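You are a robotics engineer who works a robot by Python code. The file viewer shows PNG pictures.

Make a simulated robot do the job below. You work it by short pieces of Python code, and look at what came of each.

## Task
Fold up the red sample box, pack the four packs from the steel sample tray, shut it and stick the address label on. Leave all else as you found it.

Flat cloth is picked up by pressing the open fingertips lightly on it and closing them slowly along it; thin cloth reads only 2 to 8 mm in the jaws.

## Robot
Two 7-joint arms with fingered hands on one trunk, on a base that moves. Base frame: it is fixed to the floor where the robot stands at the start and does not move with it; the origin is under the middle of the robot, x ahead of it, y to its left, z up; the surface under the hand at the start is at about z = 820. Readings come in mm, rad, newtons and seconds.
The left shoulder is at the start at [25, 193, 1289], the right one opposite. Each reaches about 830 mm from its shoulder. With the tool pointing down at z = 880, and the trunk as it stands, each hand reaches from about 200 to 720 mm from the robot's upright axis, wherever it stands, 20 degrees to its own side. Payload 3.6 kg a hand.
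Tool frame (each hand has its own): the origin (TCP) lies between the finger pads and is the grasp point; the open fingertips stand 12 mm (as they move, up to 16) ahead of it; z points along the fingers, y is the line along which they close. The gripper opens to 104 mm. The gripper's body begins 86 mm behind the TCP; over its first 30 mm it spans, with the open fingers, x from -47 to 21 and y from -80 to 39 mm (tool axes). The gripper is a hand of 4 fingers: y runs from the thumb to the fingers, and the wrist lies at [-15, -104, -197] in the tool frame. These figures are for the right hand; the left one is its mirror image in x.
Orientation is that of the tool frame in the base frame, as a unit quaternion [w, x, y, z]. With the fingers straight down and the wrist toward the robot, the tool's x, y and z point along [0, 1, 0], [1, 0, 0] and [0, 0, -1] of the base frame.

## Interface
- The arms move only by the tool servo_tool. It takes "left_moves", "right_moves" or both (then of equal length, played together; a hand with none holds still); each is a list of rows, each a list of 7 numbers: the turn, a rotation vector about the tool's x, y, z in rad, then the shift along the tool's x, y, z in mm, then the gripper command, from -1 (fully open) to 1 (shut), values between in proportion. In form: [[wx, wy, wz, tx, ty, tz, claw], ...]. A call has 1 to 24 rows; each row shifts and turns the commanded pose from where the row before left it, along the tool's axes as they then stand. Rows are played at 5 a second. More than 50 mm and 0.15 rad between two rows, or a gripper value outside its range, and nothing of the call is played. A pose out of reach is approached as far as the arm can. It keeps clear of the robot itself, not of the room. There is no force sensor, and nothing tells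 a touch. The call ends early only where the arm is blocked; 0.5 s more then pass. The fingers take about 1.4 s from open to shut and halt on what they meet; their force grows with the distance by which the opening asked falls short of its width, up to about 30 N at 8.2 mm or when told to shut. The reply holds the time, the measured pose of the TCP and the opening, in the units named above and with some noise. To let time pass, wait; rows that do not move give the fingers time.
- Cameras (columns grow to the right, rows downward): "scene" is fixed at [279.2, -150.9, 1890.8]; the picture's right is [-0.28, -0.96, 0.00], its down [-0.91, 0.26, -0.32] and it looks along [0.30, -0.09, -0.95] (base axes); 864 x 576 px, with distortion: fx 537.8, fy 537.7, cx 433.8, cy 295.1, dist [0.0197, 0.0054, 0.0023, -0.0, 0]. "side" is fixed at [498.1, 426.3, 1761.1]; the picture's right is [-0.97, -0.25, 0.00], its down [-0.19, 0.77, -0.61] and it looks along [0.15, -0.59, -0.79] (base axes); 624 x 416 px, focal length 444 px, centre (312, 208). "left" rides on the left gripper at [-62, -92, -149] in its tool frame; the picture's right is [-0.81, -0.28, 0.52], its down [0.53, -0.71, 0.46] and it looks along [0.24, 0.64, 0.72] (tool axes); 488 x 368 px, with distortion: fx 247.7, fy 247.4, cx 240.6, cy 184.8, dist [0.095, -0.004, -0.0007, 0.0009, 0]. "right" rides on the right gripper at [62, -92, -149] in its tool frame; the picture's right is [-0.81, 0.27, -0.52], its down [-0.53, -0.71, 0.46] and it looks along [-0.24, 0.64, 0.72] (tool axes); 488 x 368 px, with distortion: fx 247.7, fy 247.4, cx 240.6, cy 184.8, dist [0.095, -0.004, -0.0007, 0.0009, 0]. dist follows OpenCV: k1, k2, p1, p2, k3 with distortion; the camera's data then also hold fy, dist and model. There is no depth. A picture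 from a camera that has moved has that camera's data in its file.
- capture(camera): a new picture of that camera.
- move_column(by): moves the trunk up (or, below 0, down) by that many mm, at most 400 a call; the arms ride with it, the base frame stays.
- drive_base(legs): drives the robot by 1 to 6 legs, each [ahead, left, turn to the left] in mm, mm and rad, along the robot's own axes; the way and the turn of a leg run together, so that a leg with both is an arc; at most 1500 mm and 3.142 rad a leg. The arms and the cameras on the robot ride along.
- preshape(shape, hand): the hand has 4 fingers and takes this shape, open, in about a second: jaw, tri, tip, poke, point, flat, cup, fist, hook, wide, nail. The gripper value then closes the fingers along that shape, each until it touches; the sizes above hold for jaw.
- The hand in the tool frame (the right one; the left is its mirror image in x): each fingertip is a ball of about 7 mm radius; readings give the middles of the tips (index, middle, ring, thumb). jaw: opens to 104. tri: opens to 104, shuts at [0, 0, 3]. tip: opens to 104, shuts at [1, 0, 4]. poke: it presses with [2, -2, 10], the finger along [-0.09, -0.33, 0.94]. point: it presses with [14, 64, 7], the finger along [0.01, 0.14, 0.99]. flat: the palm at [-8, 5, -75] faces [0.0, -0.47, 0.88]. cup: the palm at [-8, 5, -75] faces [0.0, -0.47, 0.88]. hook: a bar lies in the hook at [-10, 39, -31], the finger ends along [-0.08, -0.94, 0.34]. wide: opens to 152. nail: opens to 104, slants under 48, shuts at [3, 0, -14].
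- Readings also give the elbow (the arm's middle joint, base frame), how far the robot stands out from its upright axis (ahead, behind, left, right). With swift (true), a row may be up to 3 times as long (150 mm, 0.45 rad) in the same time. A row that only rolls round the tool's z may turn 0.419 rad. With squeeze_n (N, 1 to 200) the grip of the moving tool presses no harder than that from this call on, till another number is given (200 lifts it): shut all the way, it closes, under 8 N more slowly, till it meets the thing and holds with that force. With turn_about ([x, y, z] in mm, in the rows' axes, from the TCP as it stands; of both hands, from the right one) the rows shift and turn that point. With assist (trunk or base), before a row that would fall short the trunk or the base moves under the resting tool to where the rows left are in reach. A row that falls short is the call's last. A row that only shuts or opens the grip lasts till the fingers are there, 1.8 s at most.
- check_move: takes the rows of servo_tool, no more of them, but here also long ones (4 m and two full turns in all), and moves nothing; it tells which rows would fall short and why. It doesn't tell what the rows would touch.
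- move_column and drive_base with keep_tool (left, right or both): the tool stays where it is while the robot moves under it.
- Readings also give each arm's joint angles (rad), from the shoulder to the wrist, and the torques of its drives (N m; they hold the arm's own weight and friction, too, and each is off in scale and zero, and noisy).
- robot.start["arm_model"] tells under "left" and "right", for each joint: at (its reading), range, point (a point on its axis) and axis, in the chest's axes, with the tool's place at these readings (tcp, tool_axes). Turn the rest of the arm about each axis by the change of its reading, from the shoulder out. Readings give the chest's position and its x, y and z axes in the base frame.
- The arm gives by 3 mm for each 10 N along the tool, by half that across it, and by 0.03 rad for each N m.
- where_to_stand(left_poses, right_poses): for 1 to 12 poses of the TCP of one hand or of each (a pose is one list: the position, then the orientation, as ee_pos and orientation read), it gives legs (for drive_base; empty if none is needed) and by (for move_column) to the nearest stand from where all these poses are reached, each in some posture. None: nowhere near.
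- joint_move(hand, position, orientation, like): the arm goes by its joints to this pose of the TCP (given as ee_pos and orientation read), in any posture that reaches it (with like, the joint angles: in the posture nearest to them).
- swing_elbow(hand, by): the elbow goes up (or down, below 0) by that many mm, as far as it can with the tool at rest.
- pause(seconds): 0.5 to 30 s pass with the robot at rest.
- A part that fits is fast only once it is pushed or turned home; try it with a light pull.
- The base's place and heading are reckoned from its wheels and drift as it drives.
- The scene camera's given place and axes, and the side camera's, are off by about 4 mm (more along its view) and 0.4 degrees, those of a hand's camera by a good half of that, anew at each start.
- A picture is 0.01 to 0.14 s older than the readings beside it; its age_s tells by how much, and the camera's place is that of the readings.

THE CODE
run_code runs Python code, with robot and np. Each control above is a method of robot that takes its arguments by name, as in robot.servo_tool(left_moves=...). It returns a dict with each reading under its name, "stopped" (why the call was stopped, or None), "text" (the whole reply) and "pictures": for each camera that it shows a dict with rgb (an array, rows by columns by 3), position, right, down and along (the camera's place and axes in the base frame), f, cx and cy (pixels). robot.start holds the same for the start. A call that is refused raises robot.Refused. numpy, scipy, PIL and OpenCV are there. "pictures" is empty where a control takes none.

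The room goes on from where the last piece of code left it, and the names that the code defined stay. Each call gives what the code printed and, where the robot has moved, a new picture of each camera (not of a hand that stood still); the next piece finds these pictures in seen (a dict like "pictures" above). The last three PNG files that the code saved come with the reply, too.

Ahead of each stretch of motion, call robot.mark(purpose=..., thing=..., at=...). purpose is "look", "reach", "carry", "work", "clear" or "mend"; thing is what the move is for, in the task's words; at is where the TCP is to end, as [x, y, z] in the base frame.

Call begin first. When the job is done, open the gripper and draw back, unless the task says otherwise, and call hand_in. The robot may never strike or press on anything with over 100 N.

Request:
begin()

```text
The code runs in /workdir/runs/start0.
time: 0.0
left_ee_pos: [478.5, -78.9, 1009.7]
left_orientation: [-0.001, 0.707, 0.707, 0.0]
left_opening: 103.6
left_shape: jaw
left_fingertips: [[-5.8, 57.9, 2.7], [11.6, 59.0, 3.7], [27.8, 60.2, 0.4], [-0.2, -59.5, 2.0]]
left_joint angles: [1.375, 0.164, -1.351, 1.698, 0.525, -1.646, 1.363]
left_joint torques: [15.17, -1.7, 6.68, 3.37, -0.61, 0.13, 0.1]
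left_elbow: [314.0, 216.7, 1166.4]
right_ee_pos: [291.8, -422.5, 1084.8]
right_orientation: [0.001, 0.707, 0.707, 0.0]
right_opening: 103.2
right_shape: jaw
right_fingertips: [[5.5, 58.5, 2.9], [-10.8, 58.2, 4.6], [-28.7, 58.5, 0.3], [-0.4, -59.1, 1.9]]
right_joint angles: [0.6, 2.311, -0.962, 2.323, 1.41, -0.187, 0.565]
right_joint torques: [3.45, 11.27, 4.4, -1.7, 0.11, 0.59, 0.01]
right_elbow: [-27.3, -439.7, 1473.4]
trunk travel left (down, up): [-510.0, 26.0]
robot x, y, heading: [1.0, 1.4, 0.002]
stands out: [554.0, 260.0, 273.0, 536.0]
chest position: [6.3, 1.1, 1292.6]
chest axes: [[0.974, 0.0, -0.2266], [0.0, 1.0, 0.0], [0.2266, 0.0, 0.974]]
at 0 s; pictures: scene, right, left, side
```

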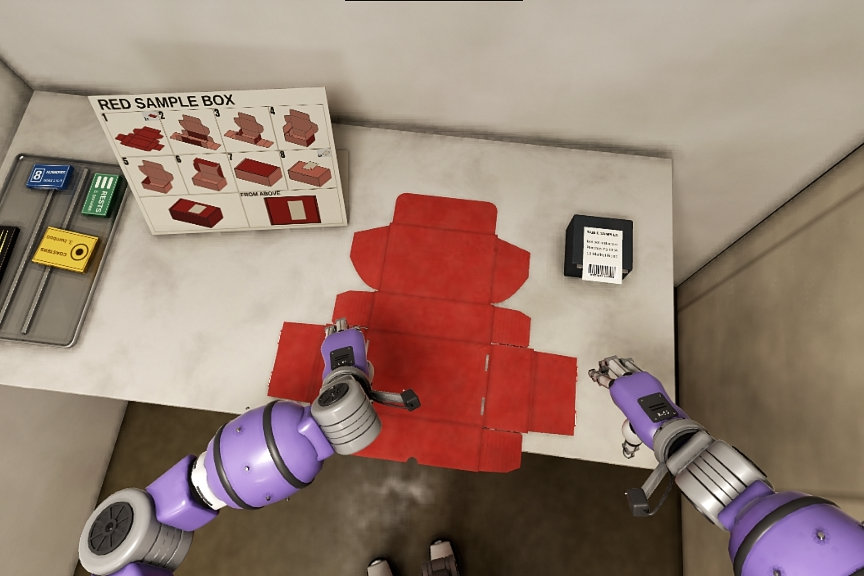

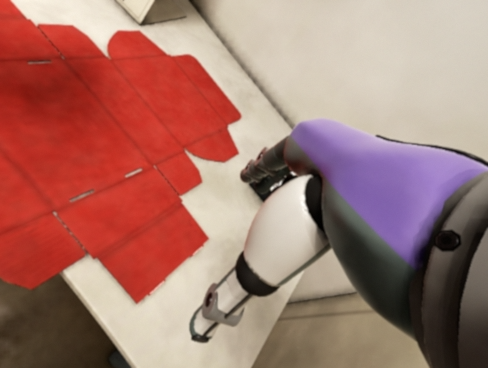

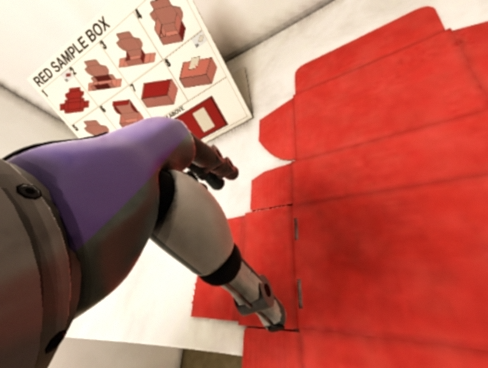

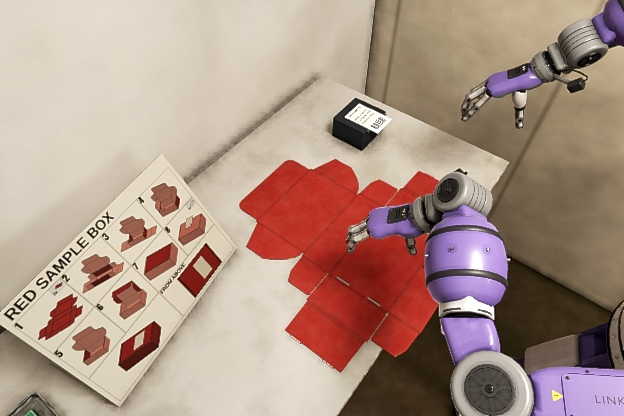

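```python
import numpy as np, cv2
from PIL import Image
print(robot.start.keys())
P=robot.start['pictures']
for k,v in P.items():
    print(k,{kk:(vv if kk!='rgb' else vv.shape) for kk,vv in v.items()})
def crop(img,x0,y0,x1,y1,s,name):
    c=cv2.resize(img[y0:y1,x0:x1],None,fx=s,fy=s,interpolation=cv2.INTER_CUBIC)
    Image.fromarray(c).save(name); return c
sc=robot.capture(camera='scene')['pictures']['scene']
crop(sc['rgb'],80,80,360,245,5,'a.png')
crop(P['side']['rgb'],0,145,245,416,4,'b.png')
crop(P['left']['rgb'],20,0,270,150,5,'c.png')
print(robot.start['arm_model'])
```

```text
dict_keys(['stopped', 'text', 'time', 'left_ee_pos', 'left_orientation', 'left_opening', 'left_shape', 'left_fingertips', 'left_joint angles', 'left_joint torques', 'left_elbow', 'right_ee_pos', 'right_orientation', 'right_opening', 'right_shape', 'right_fingertips', 'right_joint angles', 'right_joint torques', 'right_elbow', 'trunk travel left (down, up)', 'robot x, y, heading', 'stands out', 'chest position', 'chest axes', 'pictures', 'arm_model'])
scene {'position': array([ 279.2, -150.9, 1890.8]), 'right': array([-0.2774, -0.9608,  0.    ]), 'down': array([-0.9113,  0.2631, -0.3166]), 'along': array([ 0.3042, -0.0878, -0.9486]), 'f': 537.8, 'cx': 433.8, 'cy': 295.1, 'fy': 537.7, 'dist': array([ 0.0197,  0.0054,  0.0023, -0.    ,  0.    ]), 'model': 'radial', 'age_s': 0.091, 'rgb': (576, 864, 3)}
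right {'position': array([ 200.6, -359.9, 1232.5]), 'right': array([ 0.2739, -0.8107,  0.5174]), 'down': array([-0.7132, -0.5321, -0.4563]), 'along': array([ 0.6452, -0.244 , -0.724 ]), 'f': 247.7, 'cx': 240.6, 'cy': 184.8, 'fy': 247.4, 'dist': array([ 0.095 , -0.004 , -0.0007,  0.0009,  0.    ]), 'model': 'radial', 'age_s': 0.047, 'rgb': (368, 488, 3)}
left {'position': array([ 387.3, -138.8, 1160.1]), 'right': array([-0.2738, -0.8104, -0.5178]), 'down': array([-0.713 ,  0.5325, -0.4563]), 'along': array([ 0.6455,  0.2443, -0.7236]), 'f': 247.7, 'cx': 240.6, 'cy': 184.8, 'fy': 247.4, 'dist': array([ 0.095 , -0.004 , -0.0007,  0.0009,  0.    ]), 'model': 'radial', 'age_s': 0.021, 'rgb': (368, 488, 3)}
side {'position': array([ 498.1,  426.3, 1761.1]), 'right': array([-0.9692, -0.2463,  0.    ]), 'down': array([-0.1947,  0.766 , -0.6126]), 'along': array([ 0.1509, -0.5938, -0.7904]), 'f': 444.1, 'cx': 312.0, 'cy': 208.0, 'age_s': 0.069, 'rgb': (416, 624, 3)}
{'left': {'at': [1.37584, 0.16493, -1.35019, 1.6989, 0.52587, -1.64637, 1.36258], 'range': [[-1.15192, 2.96706], [-0.40143, 2.56563], [-2.56563, 2.56563], [0.03491, 2.51327], [-2.86234, 2.86234], [-2.00713, 2.00713], [-3.00197, 3.00197]], 'point': [[20.0, 124.6, 0.0], [20.0, 192.6, 0.0], [110.6, 208.0, -17.9], [327.7, 215.8, -54.3], [363.3, 127.0, -40.1], [377.9, -64.0, 0.4], [420.1, -64.0, -34.9]], 'axis': [[0.0, -1.0, 0.0], [0.1938, 0.0, 0.981], [-0.9677, -0.1642, 0.1912], [-0.1538, -0.2159, -0.9642], [-0.0744, 0.9756, -0.2066], [-0.6277, -0.2068, -0.7505], [-0.7671, 0.0, 0.6416]], 'slides': [False, False, False, False, False, False, False], 'tcp': [524.3, -79.0, -168.1], 'tool_axes': [[-0.0001, 1.0, -0.0001], [0.974, 0.0001, 0.2265], [0.2265, 0.0, -0.974]]}, 'right': {'at': [0.60039, 2.31169, -0.96185, 2.32268, 1.4111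, -0.18762, 0.56618], 'range': [[-1.15192, 2.96706], [-0.40143, 2.56563], [-2.56563, 2.56563], [0.03491, 2.51327], [-2.86234, 2.86234], [-2.00713, 2.00713], [-3.00197, 3.00197]], 'point': [[20.0, -124.6, 0.0], [20.0, -192.6, 0.0], [-15.7, -261.7, 52.1], [-75.3, -439.0, 168.6], [11.6, -456.5, 130.0], [179.1, -437.0, 30.3], [221.3, -437.0, -4.9]], 'axis': [[0.0, -1.0, 0.0], [-0.8251, 0.0, -0.565], [-0.3813, -0.7379, 0.5569], [0.4383, 0.386, 0.8117], [0.8549, 0.0996, -0.5091], [0.3436, -0.844, 0.4118], [0.7675, -0.0004, -0.6411]], 'slides': [False, False, False, False, False, False, False], 'tcp': [325.6, -422.1, -138.0], 'tool_axes': [[0.0004, 1.0, -0.0002], [0.9739, -0.0003, 0.2271], [0.2271, -0.0002, -0.9739]]}}
at 0 s; pictures: a.png, b.png, c.png
```

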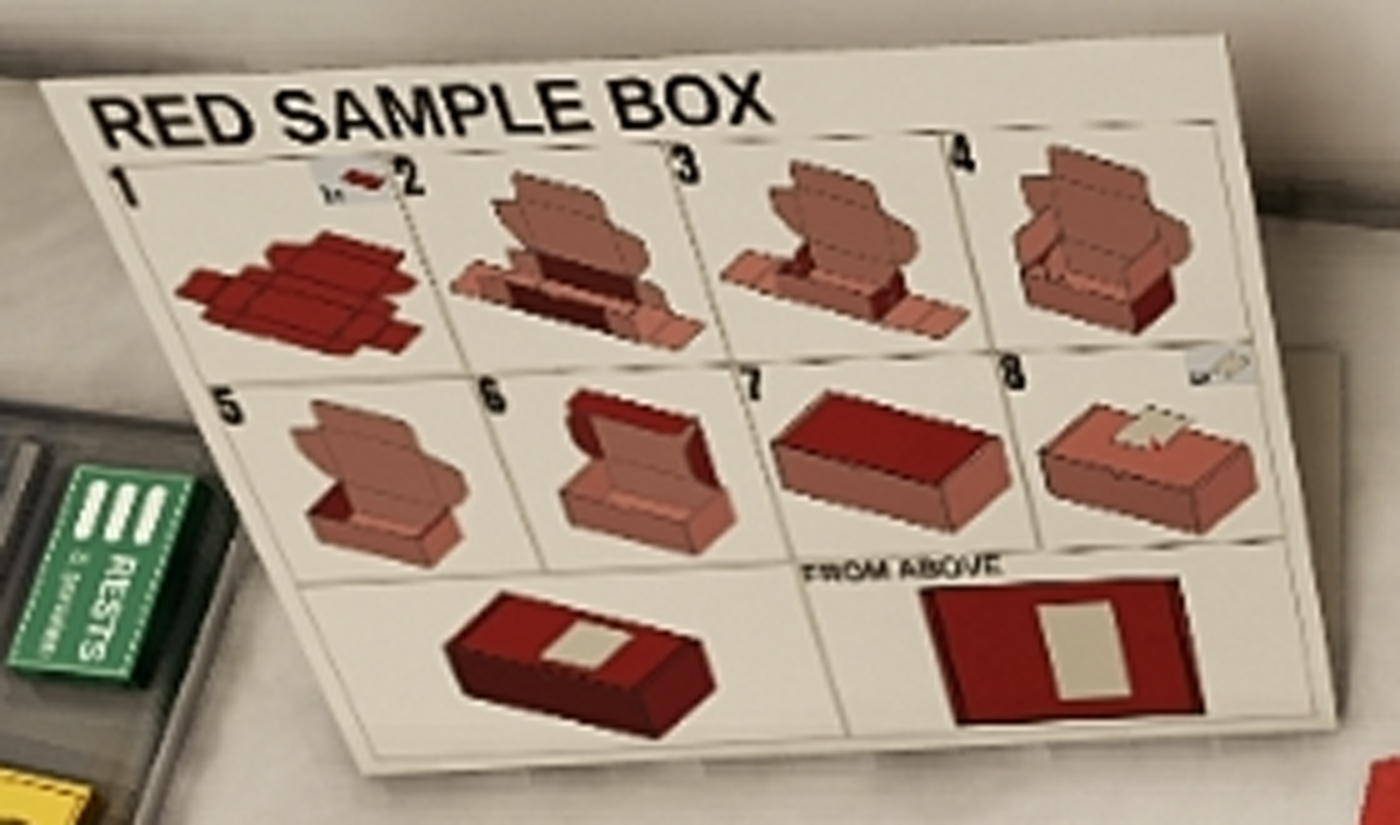

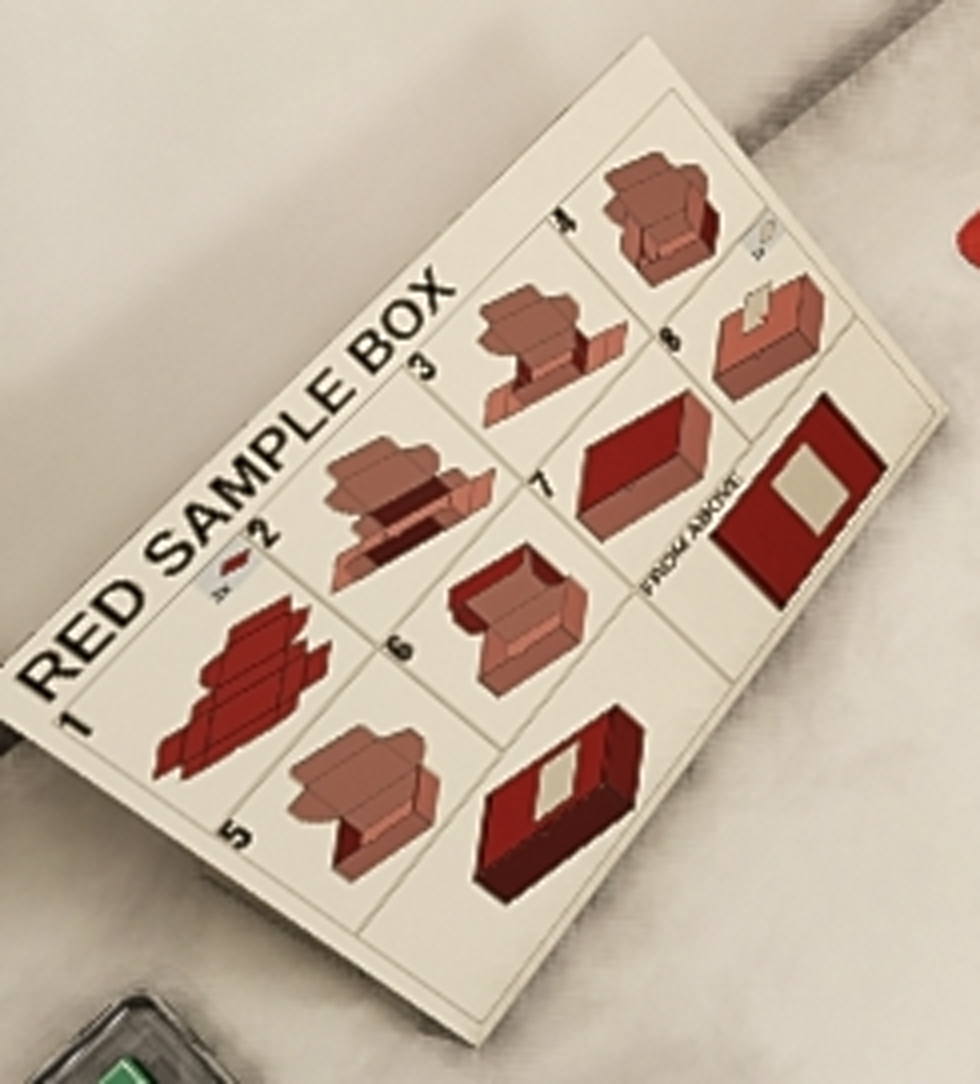

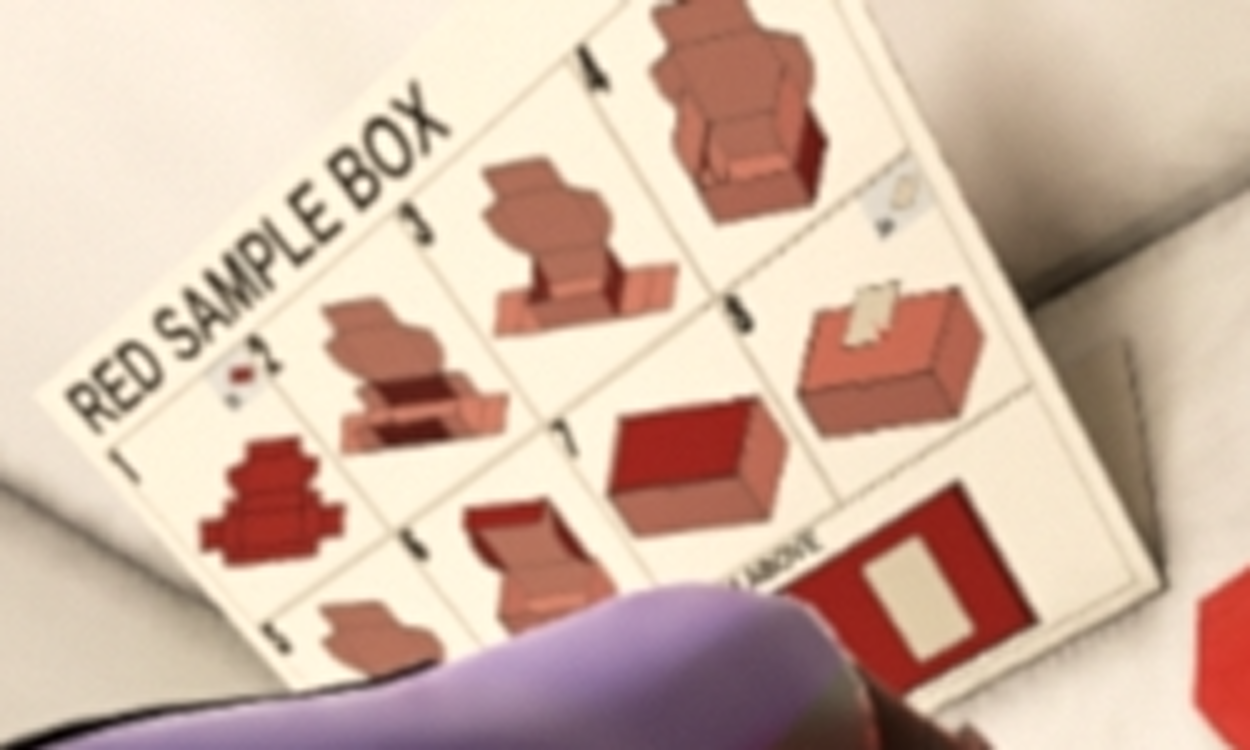

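```python
from scipy.spatial.transform import Rotation as Rot
def camK(c):
    return np.array([[c['f'],0,c['cx']],[0,c.get('fy',c['f']),c['cy']],[0,0,1.]]), np.array(c.get('dist',np.zeros(5)),float)
def camR(c): return np.array([c['right'],c['down'],c['along']],float)
def proj(c,pts):
    pts=np.asarray(pts,float).reshape(-1,3)
    q=(pts-c['position'])@camR(c).T
    K,d=camK(c)
    x=q[:,0]/q[:,2]; y=q[:,1]/q[:,2]; r2=x*x+y*y
    k=1+d[0]*r2+d[1]*r2*r2+d[4]*r2**3
    xd=x*k+2*d[2]*x*y+d[3]*(r2+2*x*x); yd=y*k+d[2]*(r2+2*y*y)+2*d[3]*x*y
    return np.c_[K[0,0]*xd+K[0,2],K[1,1]*yd+K[1,2]]
def ray(c,u,v):
    K,d=camK(c)
    p=cv2.undistortPoints(np.array([[[u,v]]],float),K,d)[0,0]
    r=camR(c).T@np.array([p[0],p[1],1.]); return r/np.linalg.norm(r)
def onz(c,u,v,z):
    r=ray(c,u,v); o=np.array(c['position']); return o+r*(z-o[2])/r[2]
def tri(obs):
    A=np.zeros((3,3)); b=np.zeros(3)
    for c,u,v in obs:
        r=ray(c,u,v); M=np.eye(3)-np.outer(r,r); A+=M; b+=M@c['position']
    p=np.linalg.solve(A,b)
    return p,[np.round(proj(c,p)[0]-[u,v],1) for c,u,v in obs]
def ortho(c,x0,x1,y0,y1,z,s,name=None,grid=50):
    # up = +x, right = -y
    xs=x1-np.arange(int((x1-x0)*s))/s; ys=y1-np.arange(int((y1-y0)*s))/s
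    Y,X=np.meshgrid(ys,xs)
    uv=proj(c,np.c_[X.ravel(),Y.ravel(),np.full(X.size,z)]).reshape(X.shape+(2,)).astype(np.float32)
    im=cv2.remap(c['rgb'],uv[...,0],uv[...,1],cv2.INTER_CUBIC)
    if grid:
        for x in np.arange(np.ceil(x0/grid)*grid,x1,grid):
            r=int((x1-x)*s); cv2.line(im,(0,r),(12,r),(0,0,255),1); cv2.putText(im,str(int(x)),(14,r+4),0,0.4,(0,0,255),1)
            for y in np.arange(np.ceil(y0/grid)*grid,y1,grid):
                cv2.drawMarker(im,(int((y1-y)*s),r),(0,255,255),cv2.MARKER_CROSS,5,1)
        for y in np.arange(np.ceil(y0/grid)*grid,y1,grid):
            r=int((y1-y)*s); cv2.line(im,(r,0),(r,12),(0,0,255),1); cv2.putText(im,str(int(y)),(r-14,24),0,0.4,(0,0,255),1)
    if name: Image.fromarray(im).save(name)
    return im
def avgcap(cam,n=6):
    cs=[robot.capture(camera=cam)['pictures'][cam] for i in range(n)]
    c=dict(cs[-1]); c['rgb']=np.mean([k['rgb'].astype(float) for k in cs],0).round().astype(np.uint8); return c
S0=avgcap('scene'); D0=avgcap('side'); R0=avgcap('right'); L0=avgcap('left')
ortho(S0,200,900,-600,150,820,1.6,'a.png')
ortho(D0,200,900,-600,150,820,1.6,'b.png')
ortho(R0,200,900,-600,150,820,1.6,'c.png')
print(robot.capture(camera='side')['text'])
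```

```text
taken
at 0 s; pictures: a.png, b.png, c.png
```

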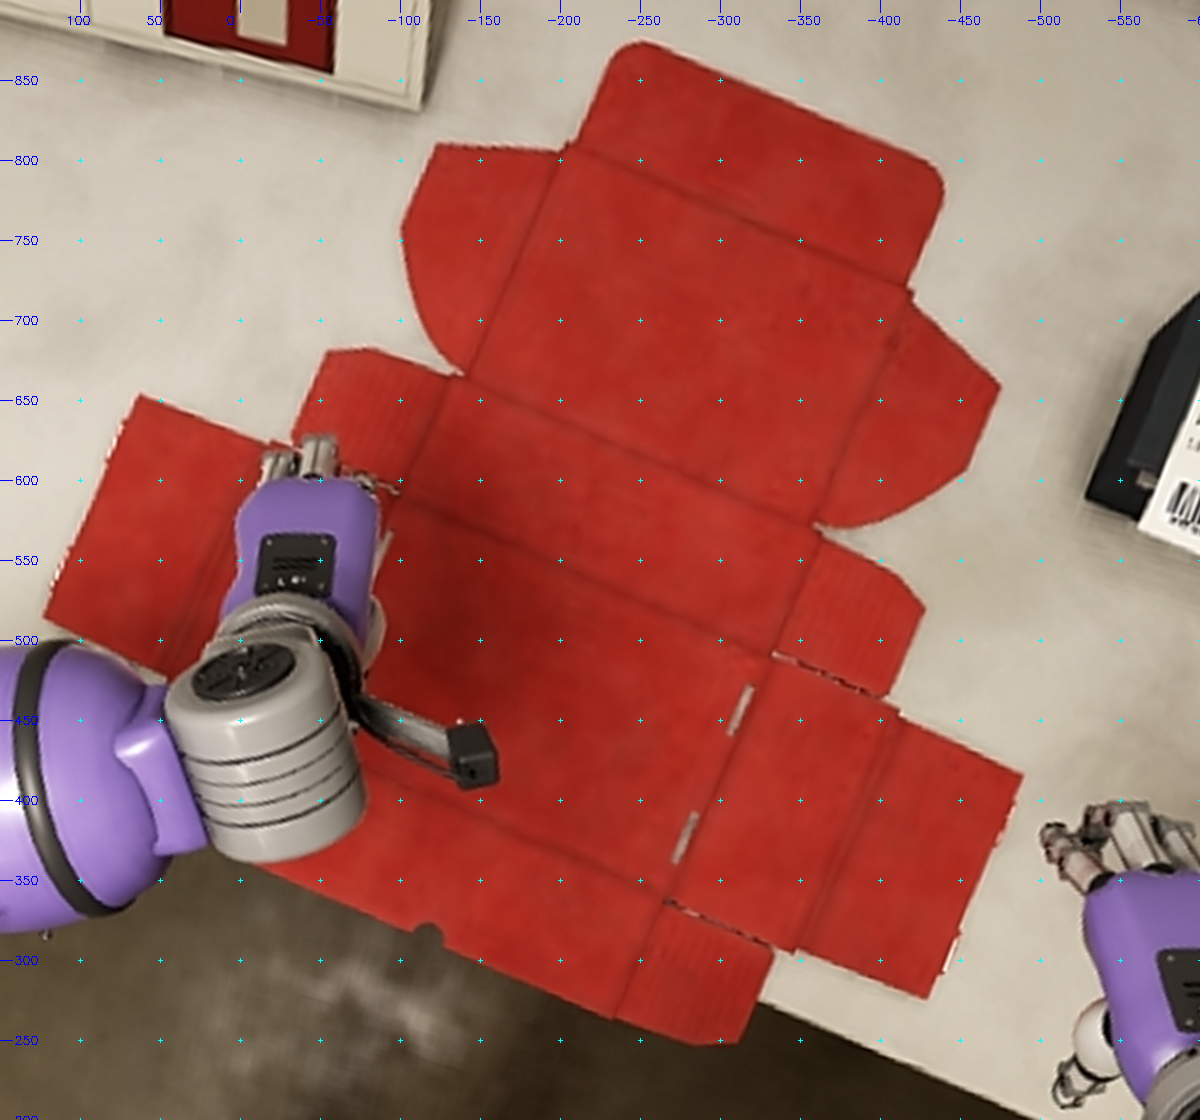

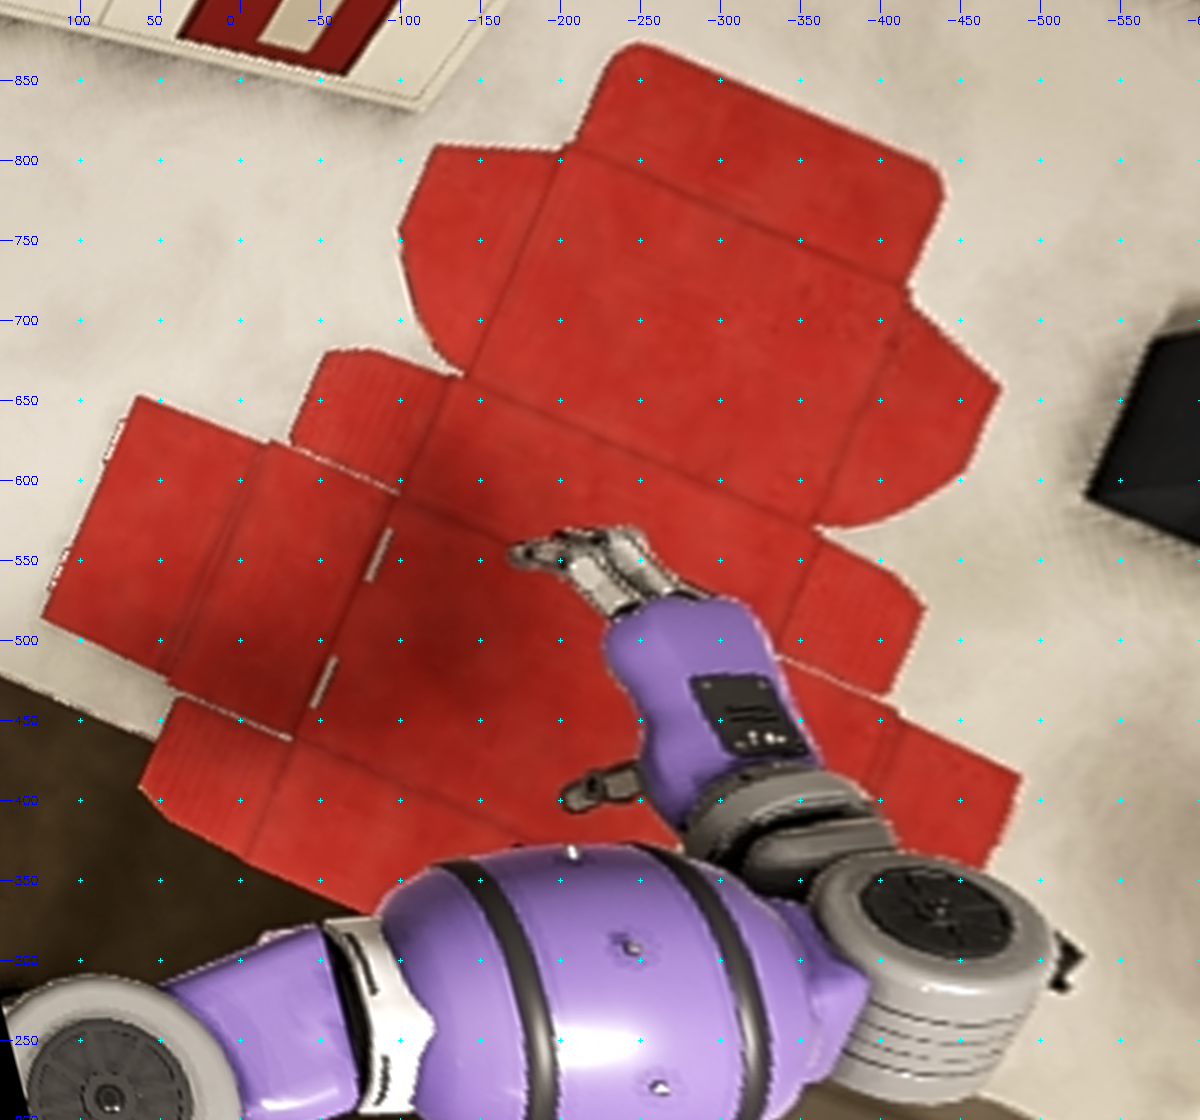

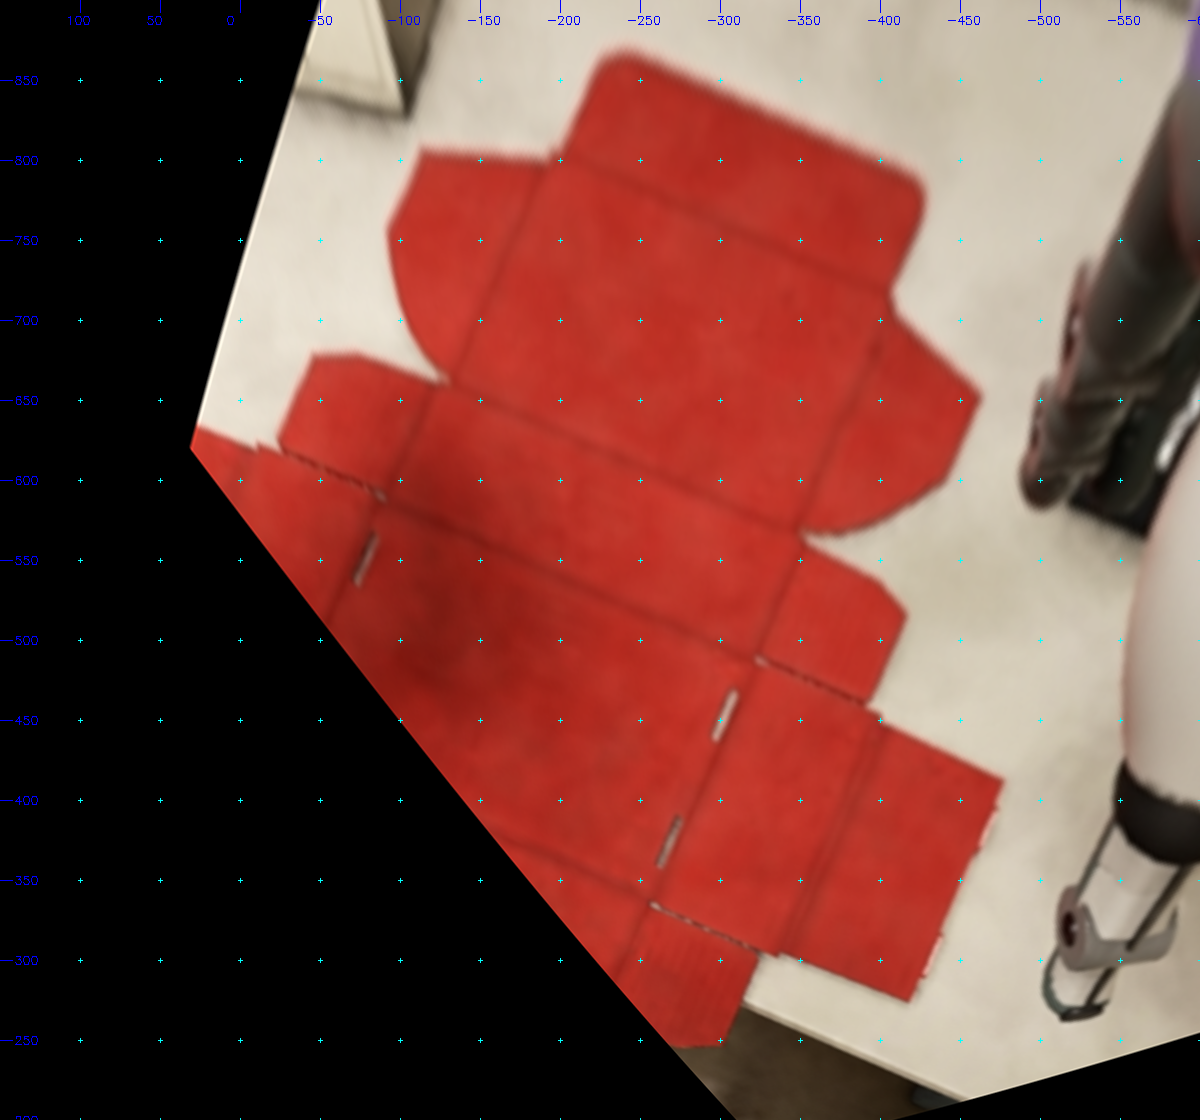

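```python
def pxy(col,row): return np.array([900-row/1.6,150-col/1.6])
bl,br,fr,fl=pxy(400,496),pxy(772,655),pxy(667,902),pxy(293,740)
print((bl+br+fr+fl)/4, np.degrees(np.arctan2(*((bl-br+fl-fr)[::-1])))-90, np.degrees(np.arctan2(*((bl-fl+br-fr)[::-1]))))
class Fr:
    def __init__(s,o,ang):
        s.o=np.array(o,float); s.a=ang; s.R=Rot.from_euler('z',ang).as_matrix()
    def w(s,p): return np.asarray(p,float)@s.R.T+s.o
    def l(s,p): return (np.asarray(p,float)-s.o)@s.R
B=Fr([463.3,-183.2,820],np.radians(-23.2))
def orthoF(c,F,x0,x1,y0,y1,z,s,name=None,grid=50):
    xs=x1-np.arange(int((x1-x0)*s))/s; ys=y1-np.arange(int((y1-y0)*s))/s
    Y,X=np.meshgrid(ys,xs)
    uv=proj(c,F.w(np.c_[X.ravel(),Y.ravel(),np.full(X.size,z)])).reshape(X.shape+(2,)).astype(np.float32)
    im=cv2.remap(c['rgb'],uv[...,0],uv[...,1],cv2.INTER_CUBIC)
    if grid:
        for x in np.arange(np.ceil(x0/grid)*grid,x1,grid):
            r=int((x1-x)*s); cv2.line(im,(0,r),(12,r),(0,0,255),1); cv2.putText(im,str(int(x)),(14,r+4),0,0.4,(0,0,255),1)
            for y in np.arange(np.ceil(y0/grid)*grid,y1,grid):
                cv2.drawMarker(im,(int((y1-y)*s),r),(0,255,255),cv2.MARKER_CROSS,5,1)
        for y in np.arange(np.ceil(y0/grid)*grid,y1,grid):
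            r=int((y1-y)*s); cv2.line(im,(r,0),(r,12),(0,0,255),1); cv2.putText(im,str(int(y)),(r-14,24),0,0.4,(0,0,255),1)
    if name: Image.fromarray(im).save(name)
    return im
orthoF(S0,B,-200,450,-330,330,0,2,'a.png')
orthoF(D0,B,-200,450,-330,330,0,2,'b.png')
orthoF(S0,B,-300,650,-600,1050,0,0.9,'c.png',100)
```

```text
[ 463.59375 -183.125  ] -23.281963456519932 -23.3533295370527
at 0 s; pictures: a.png, b.png, c.png
```

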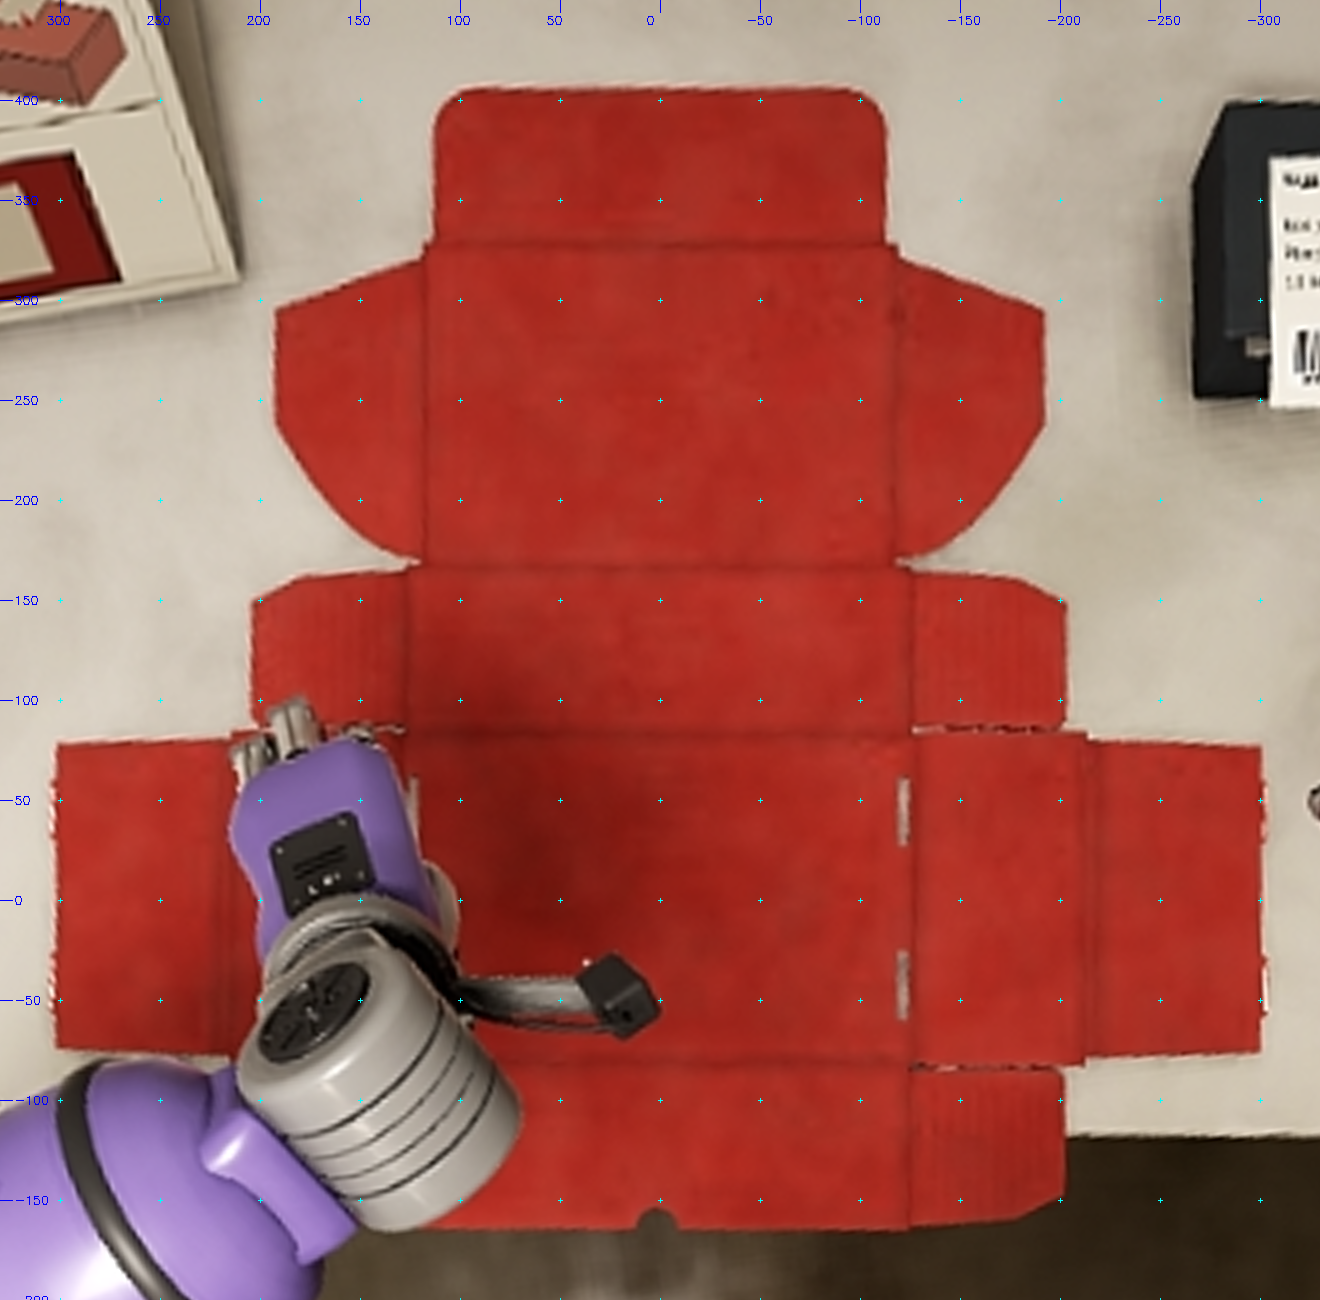

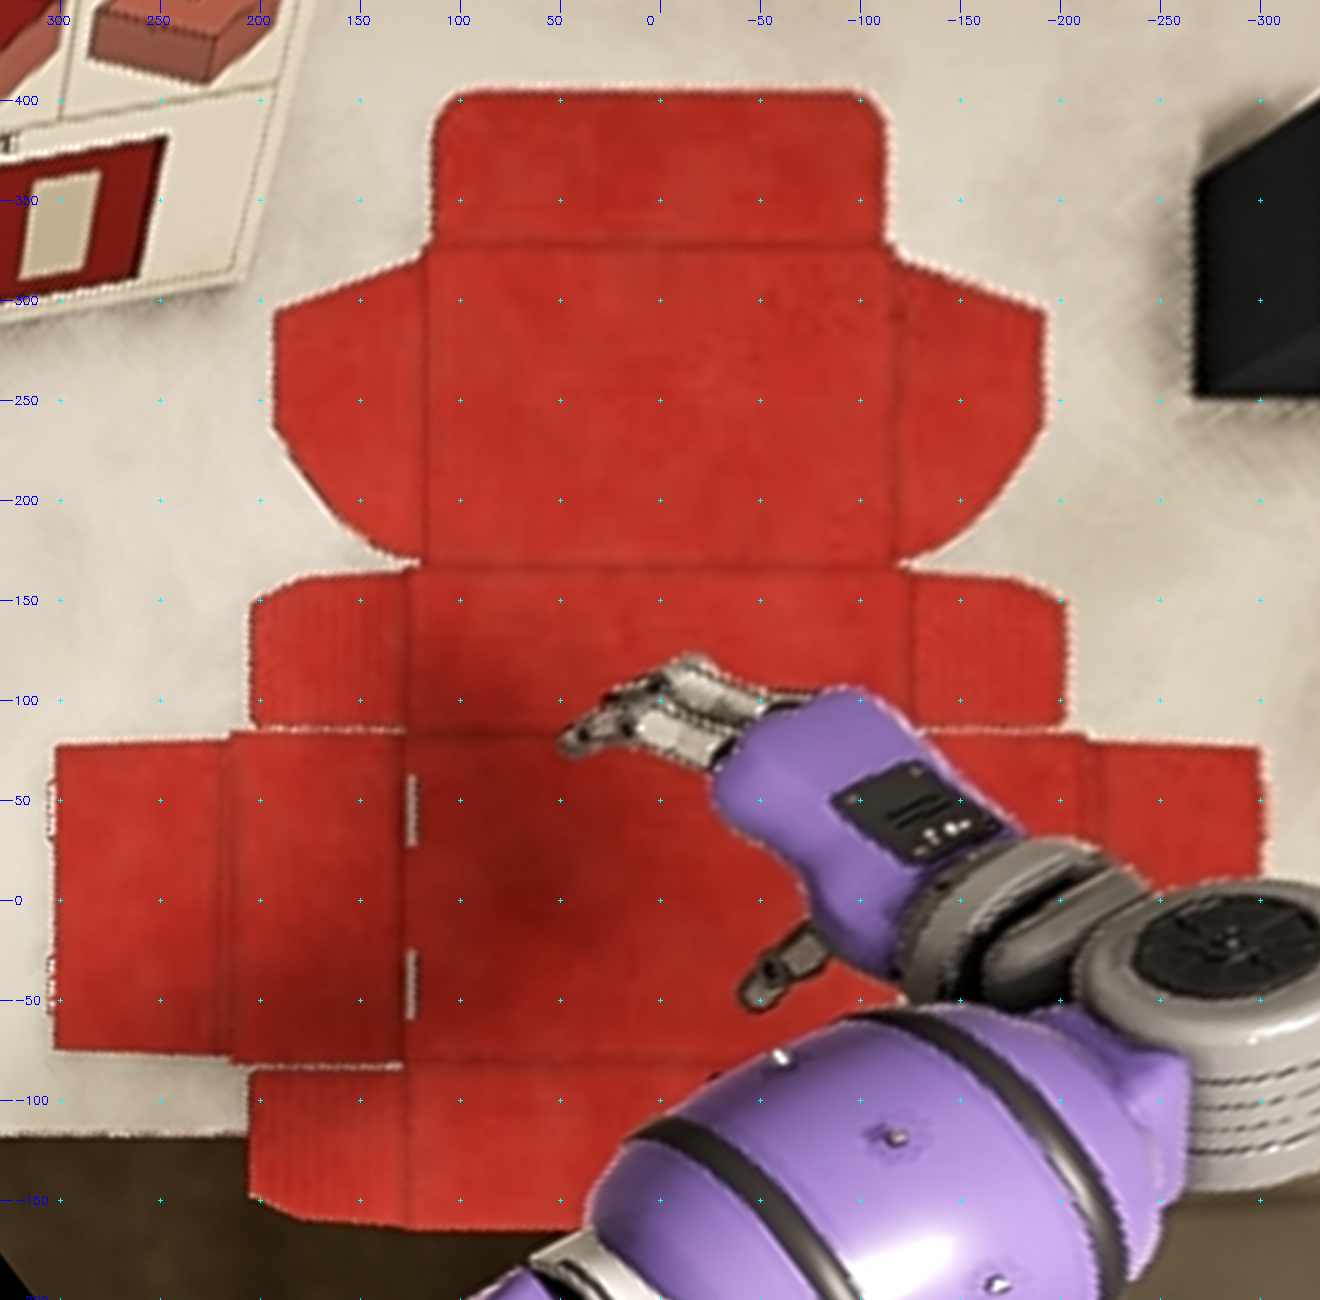

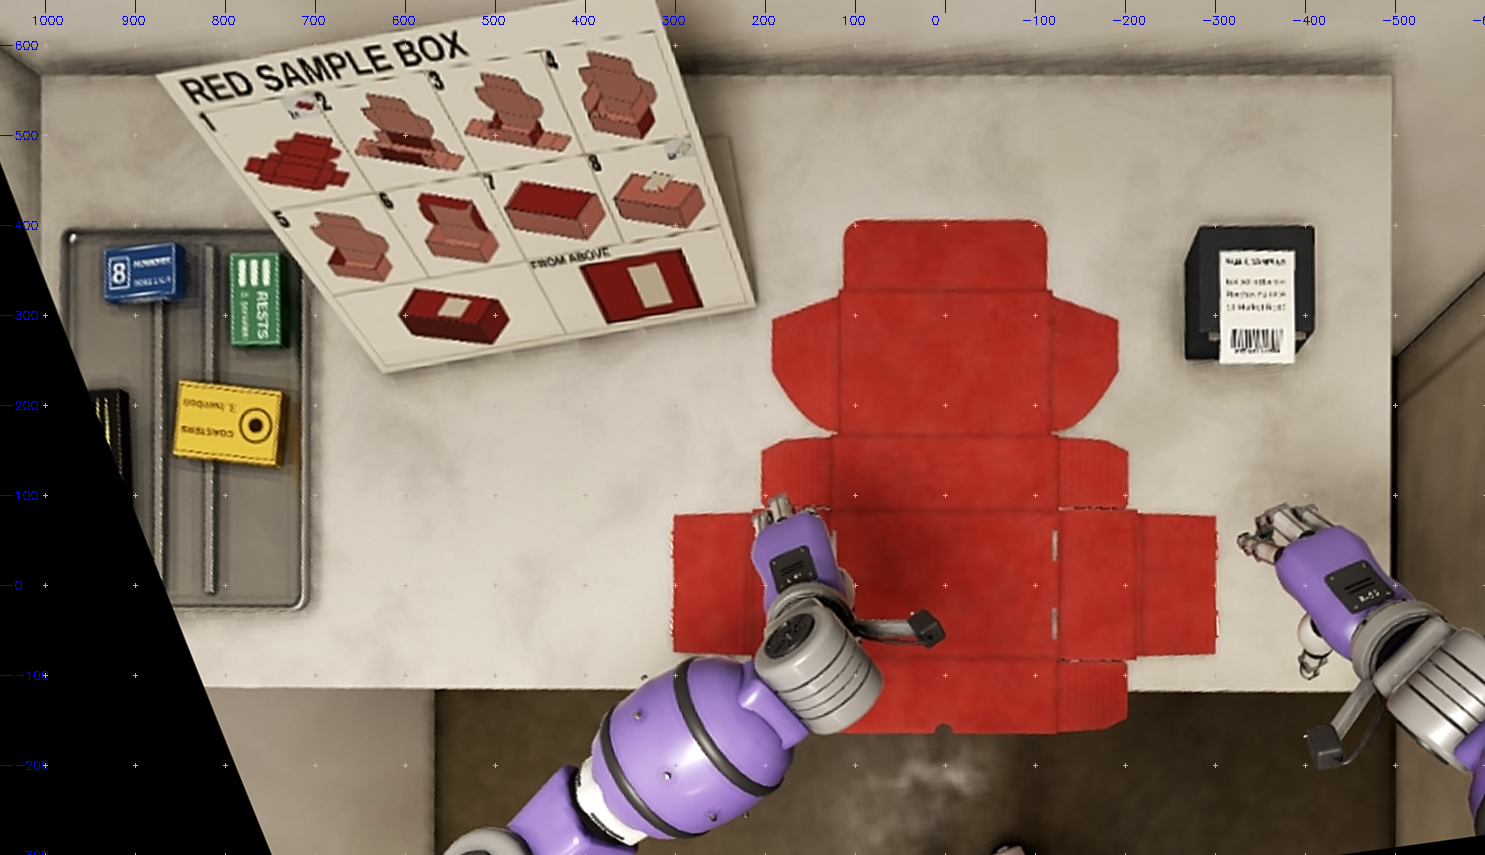

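```python
a=crop(R0['rgb'],170,110,400,360,4,'a.png')
a=crop(D0['rgb'],320,10,624,270,4,'b.png')
a=crop(L0['rgb'],100,100,320,350,4,'c.png')
```

```text
at 0 s; pictures: a.png, b.png, c.png
```

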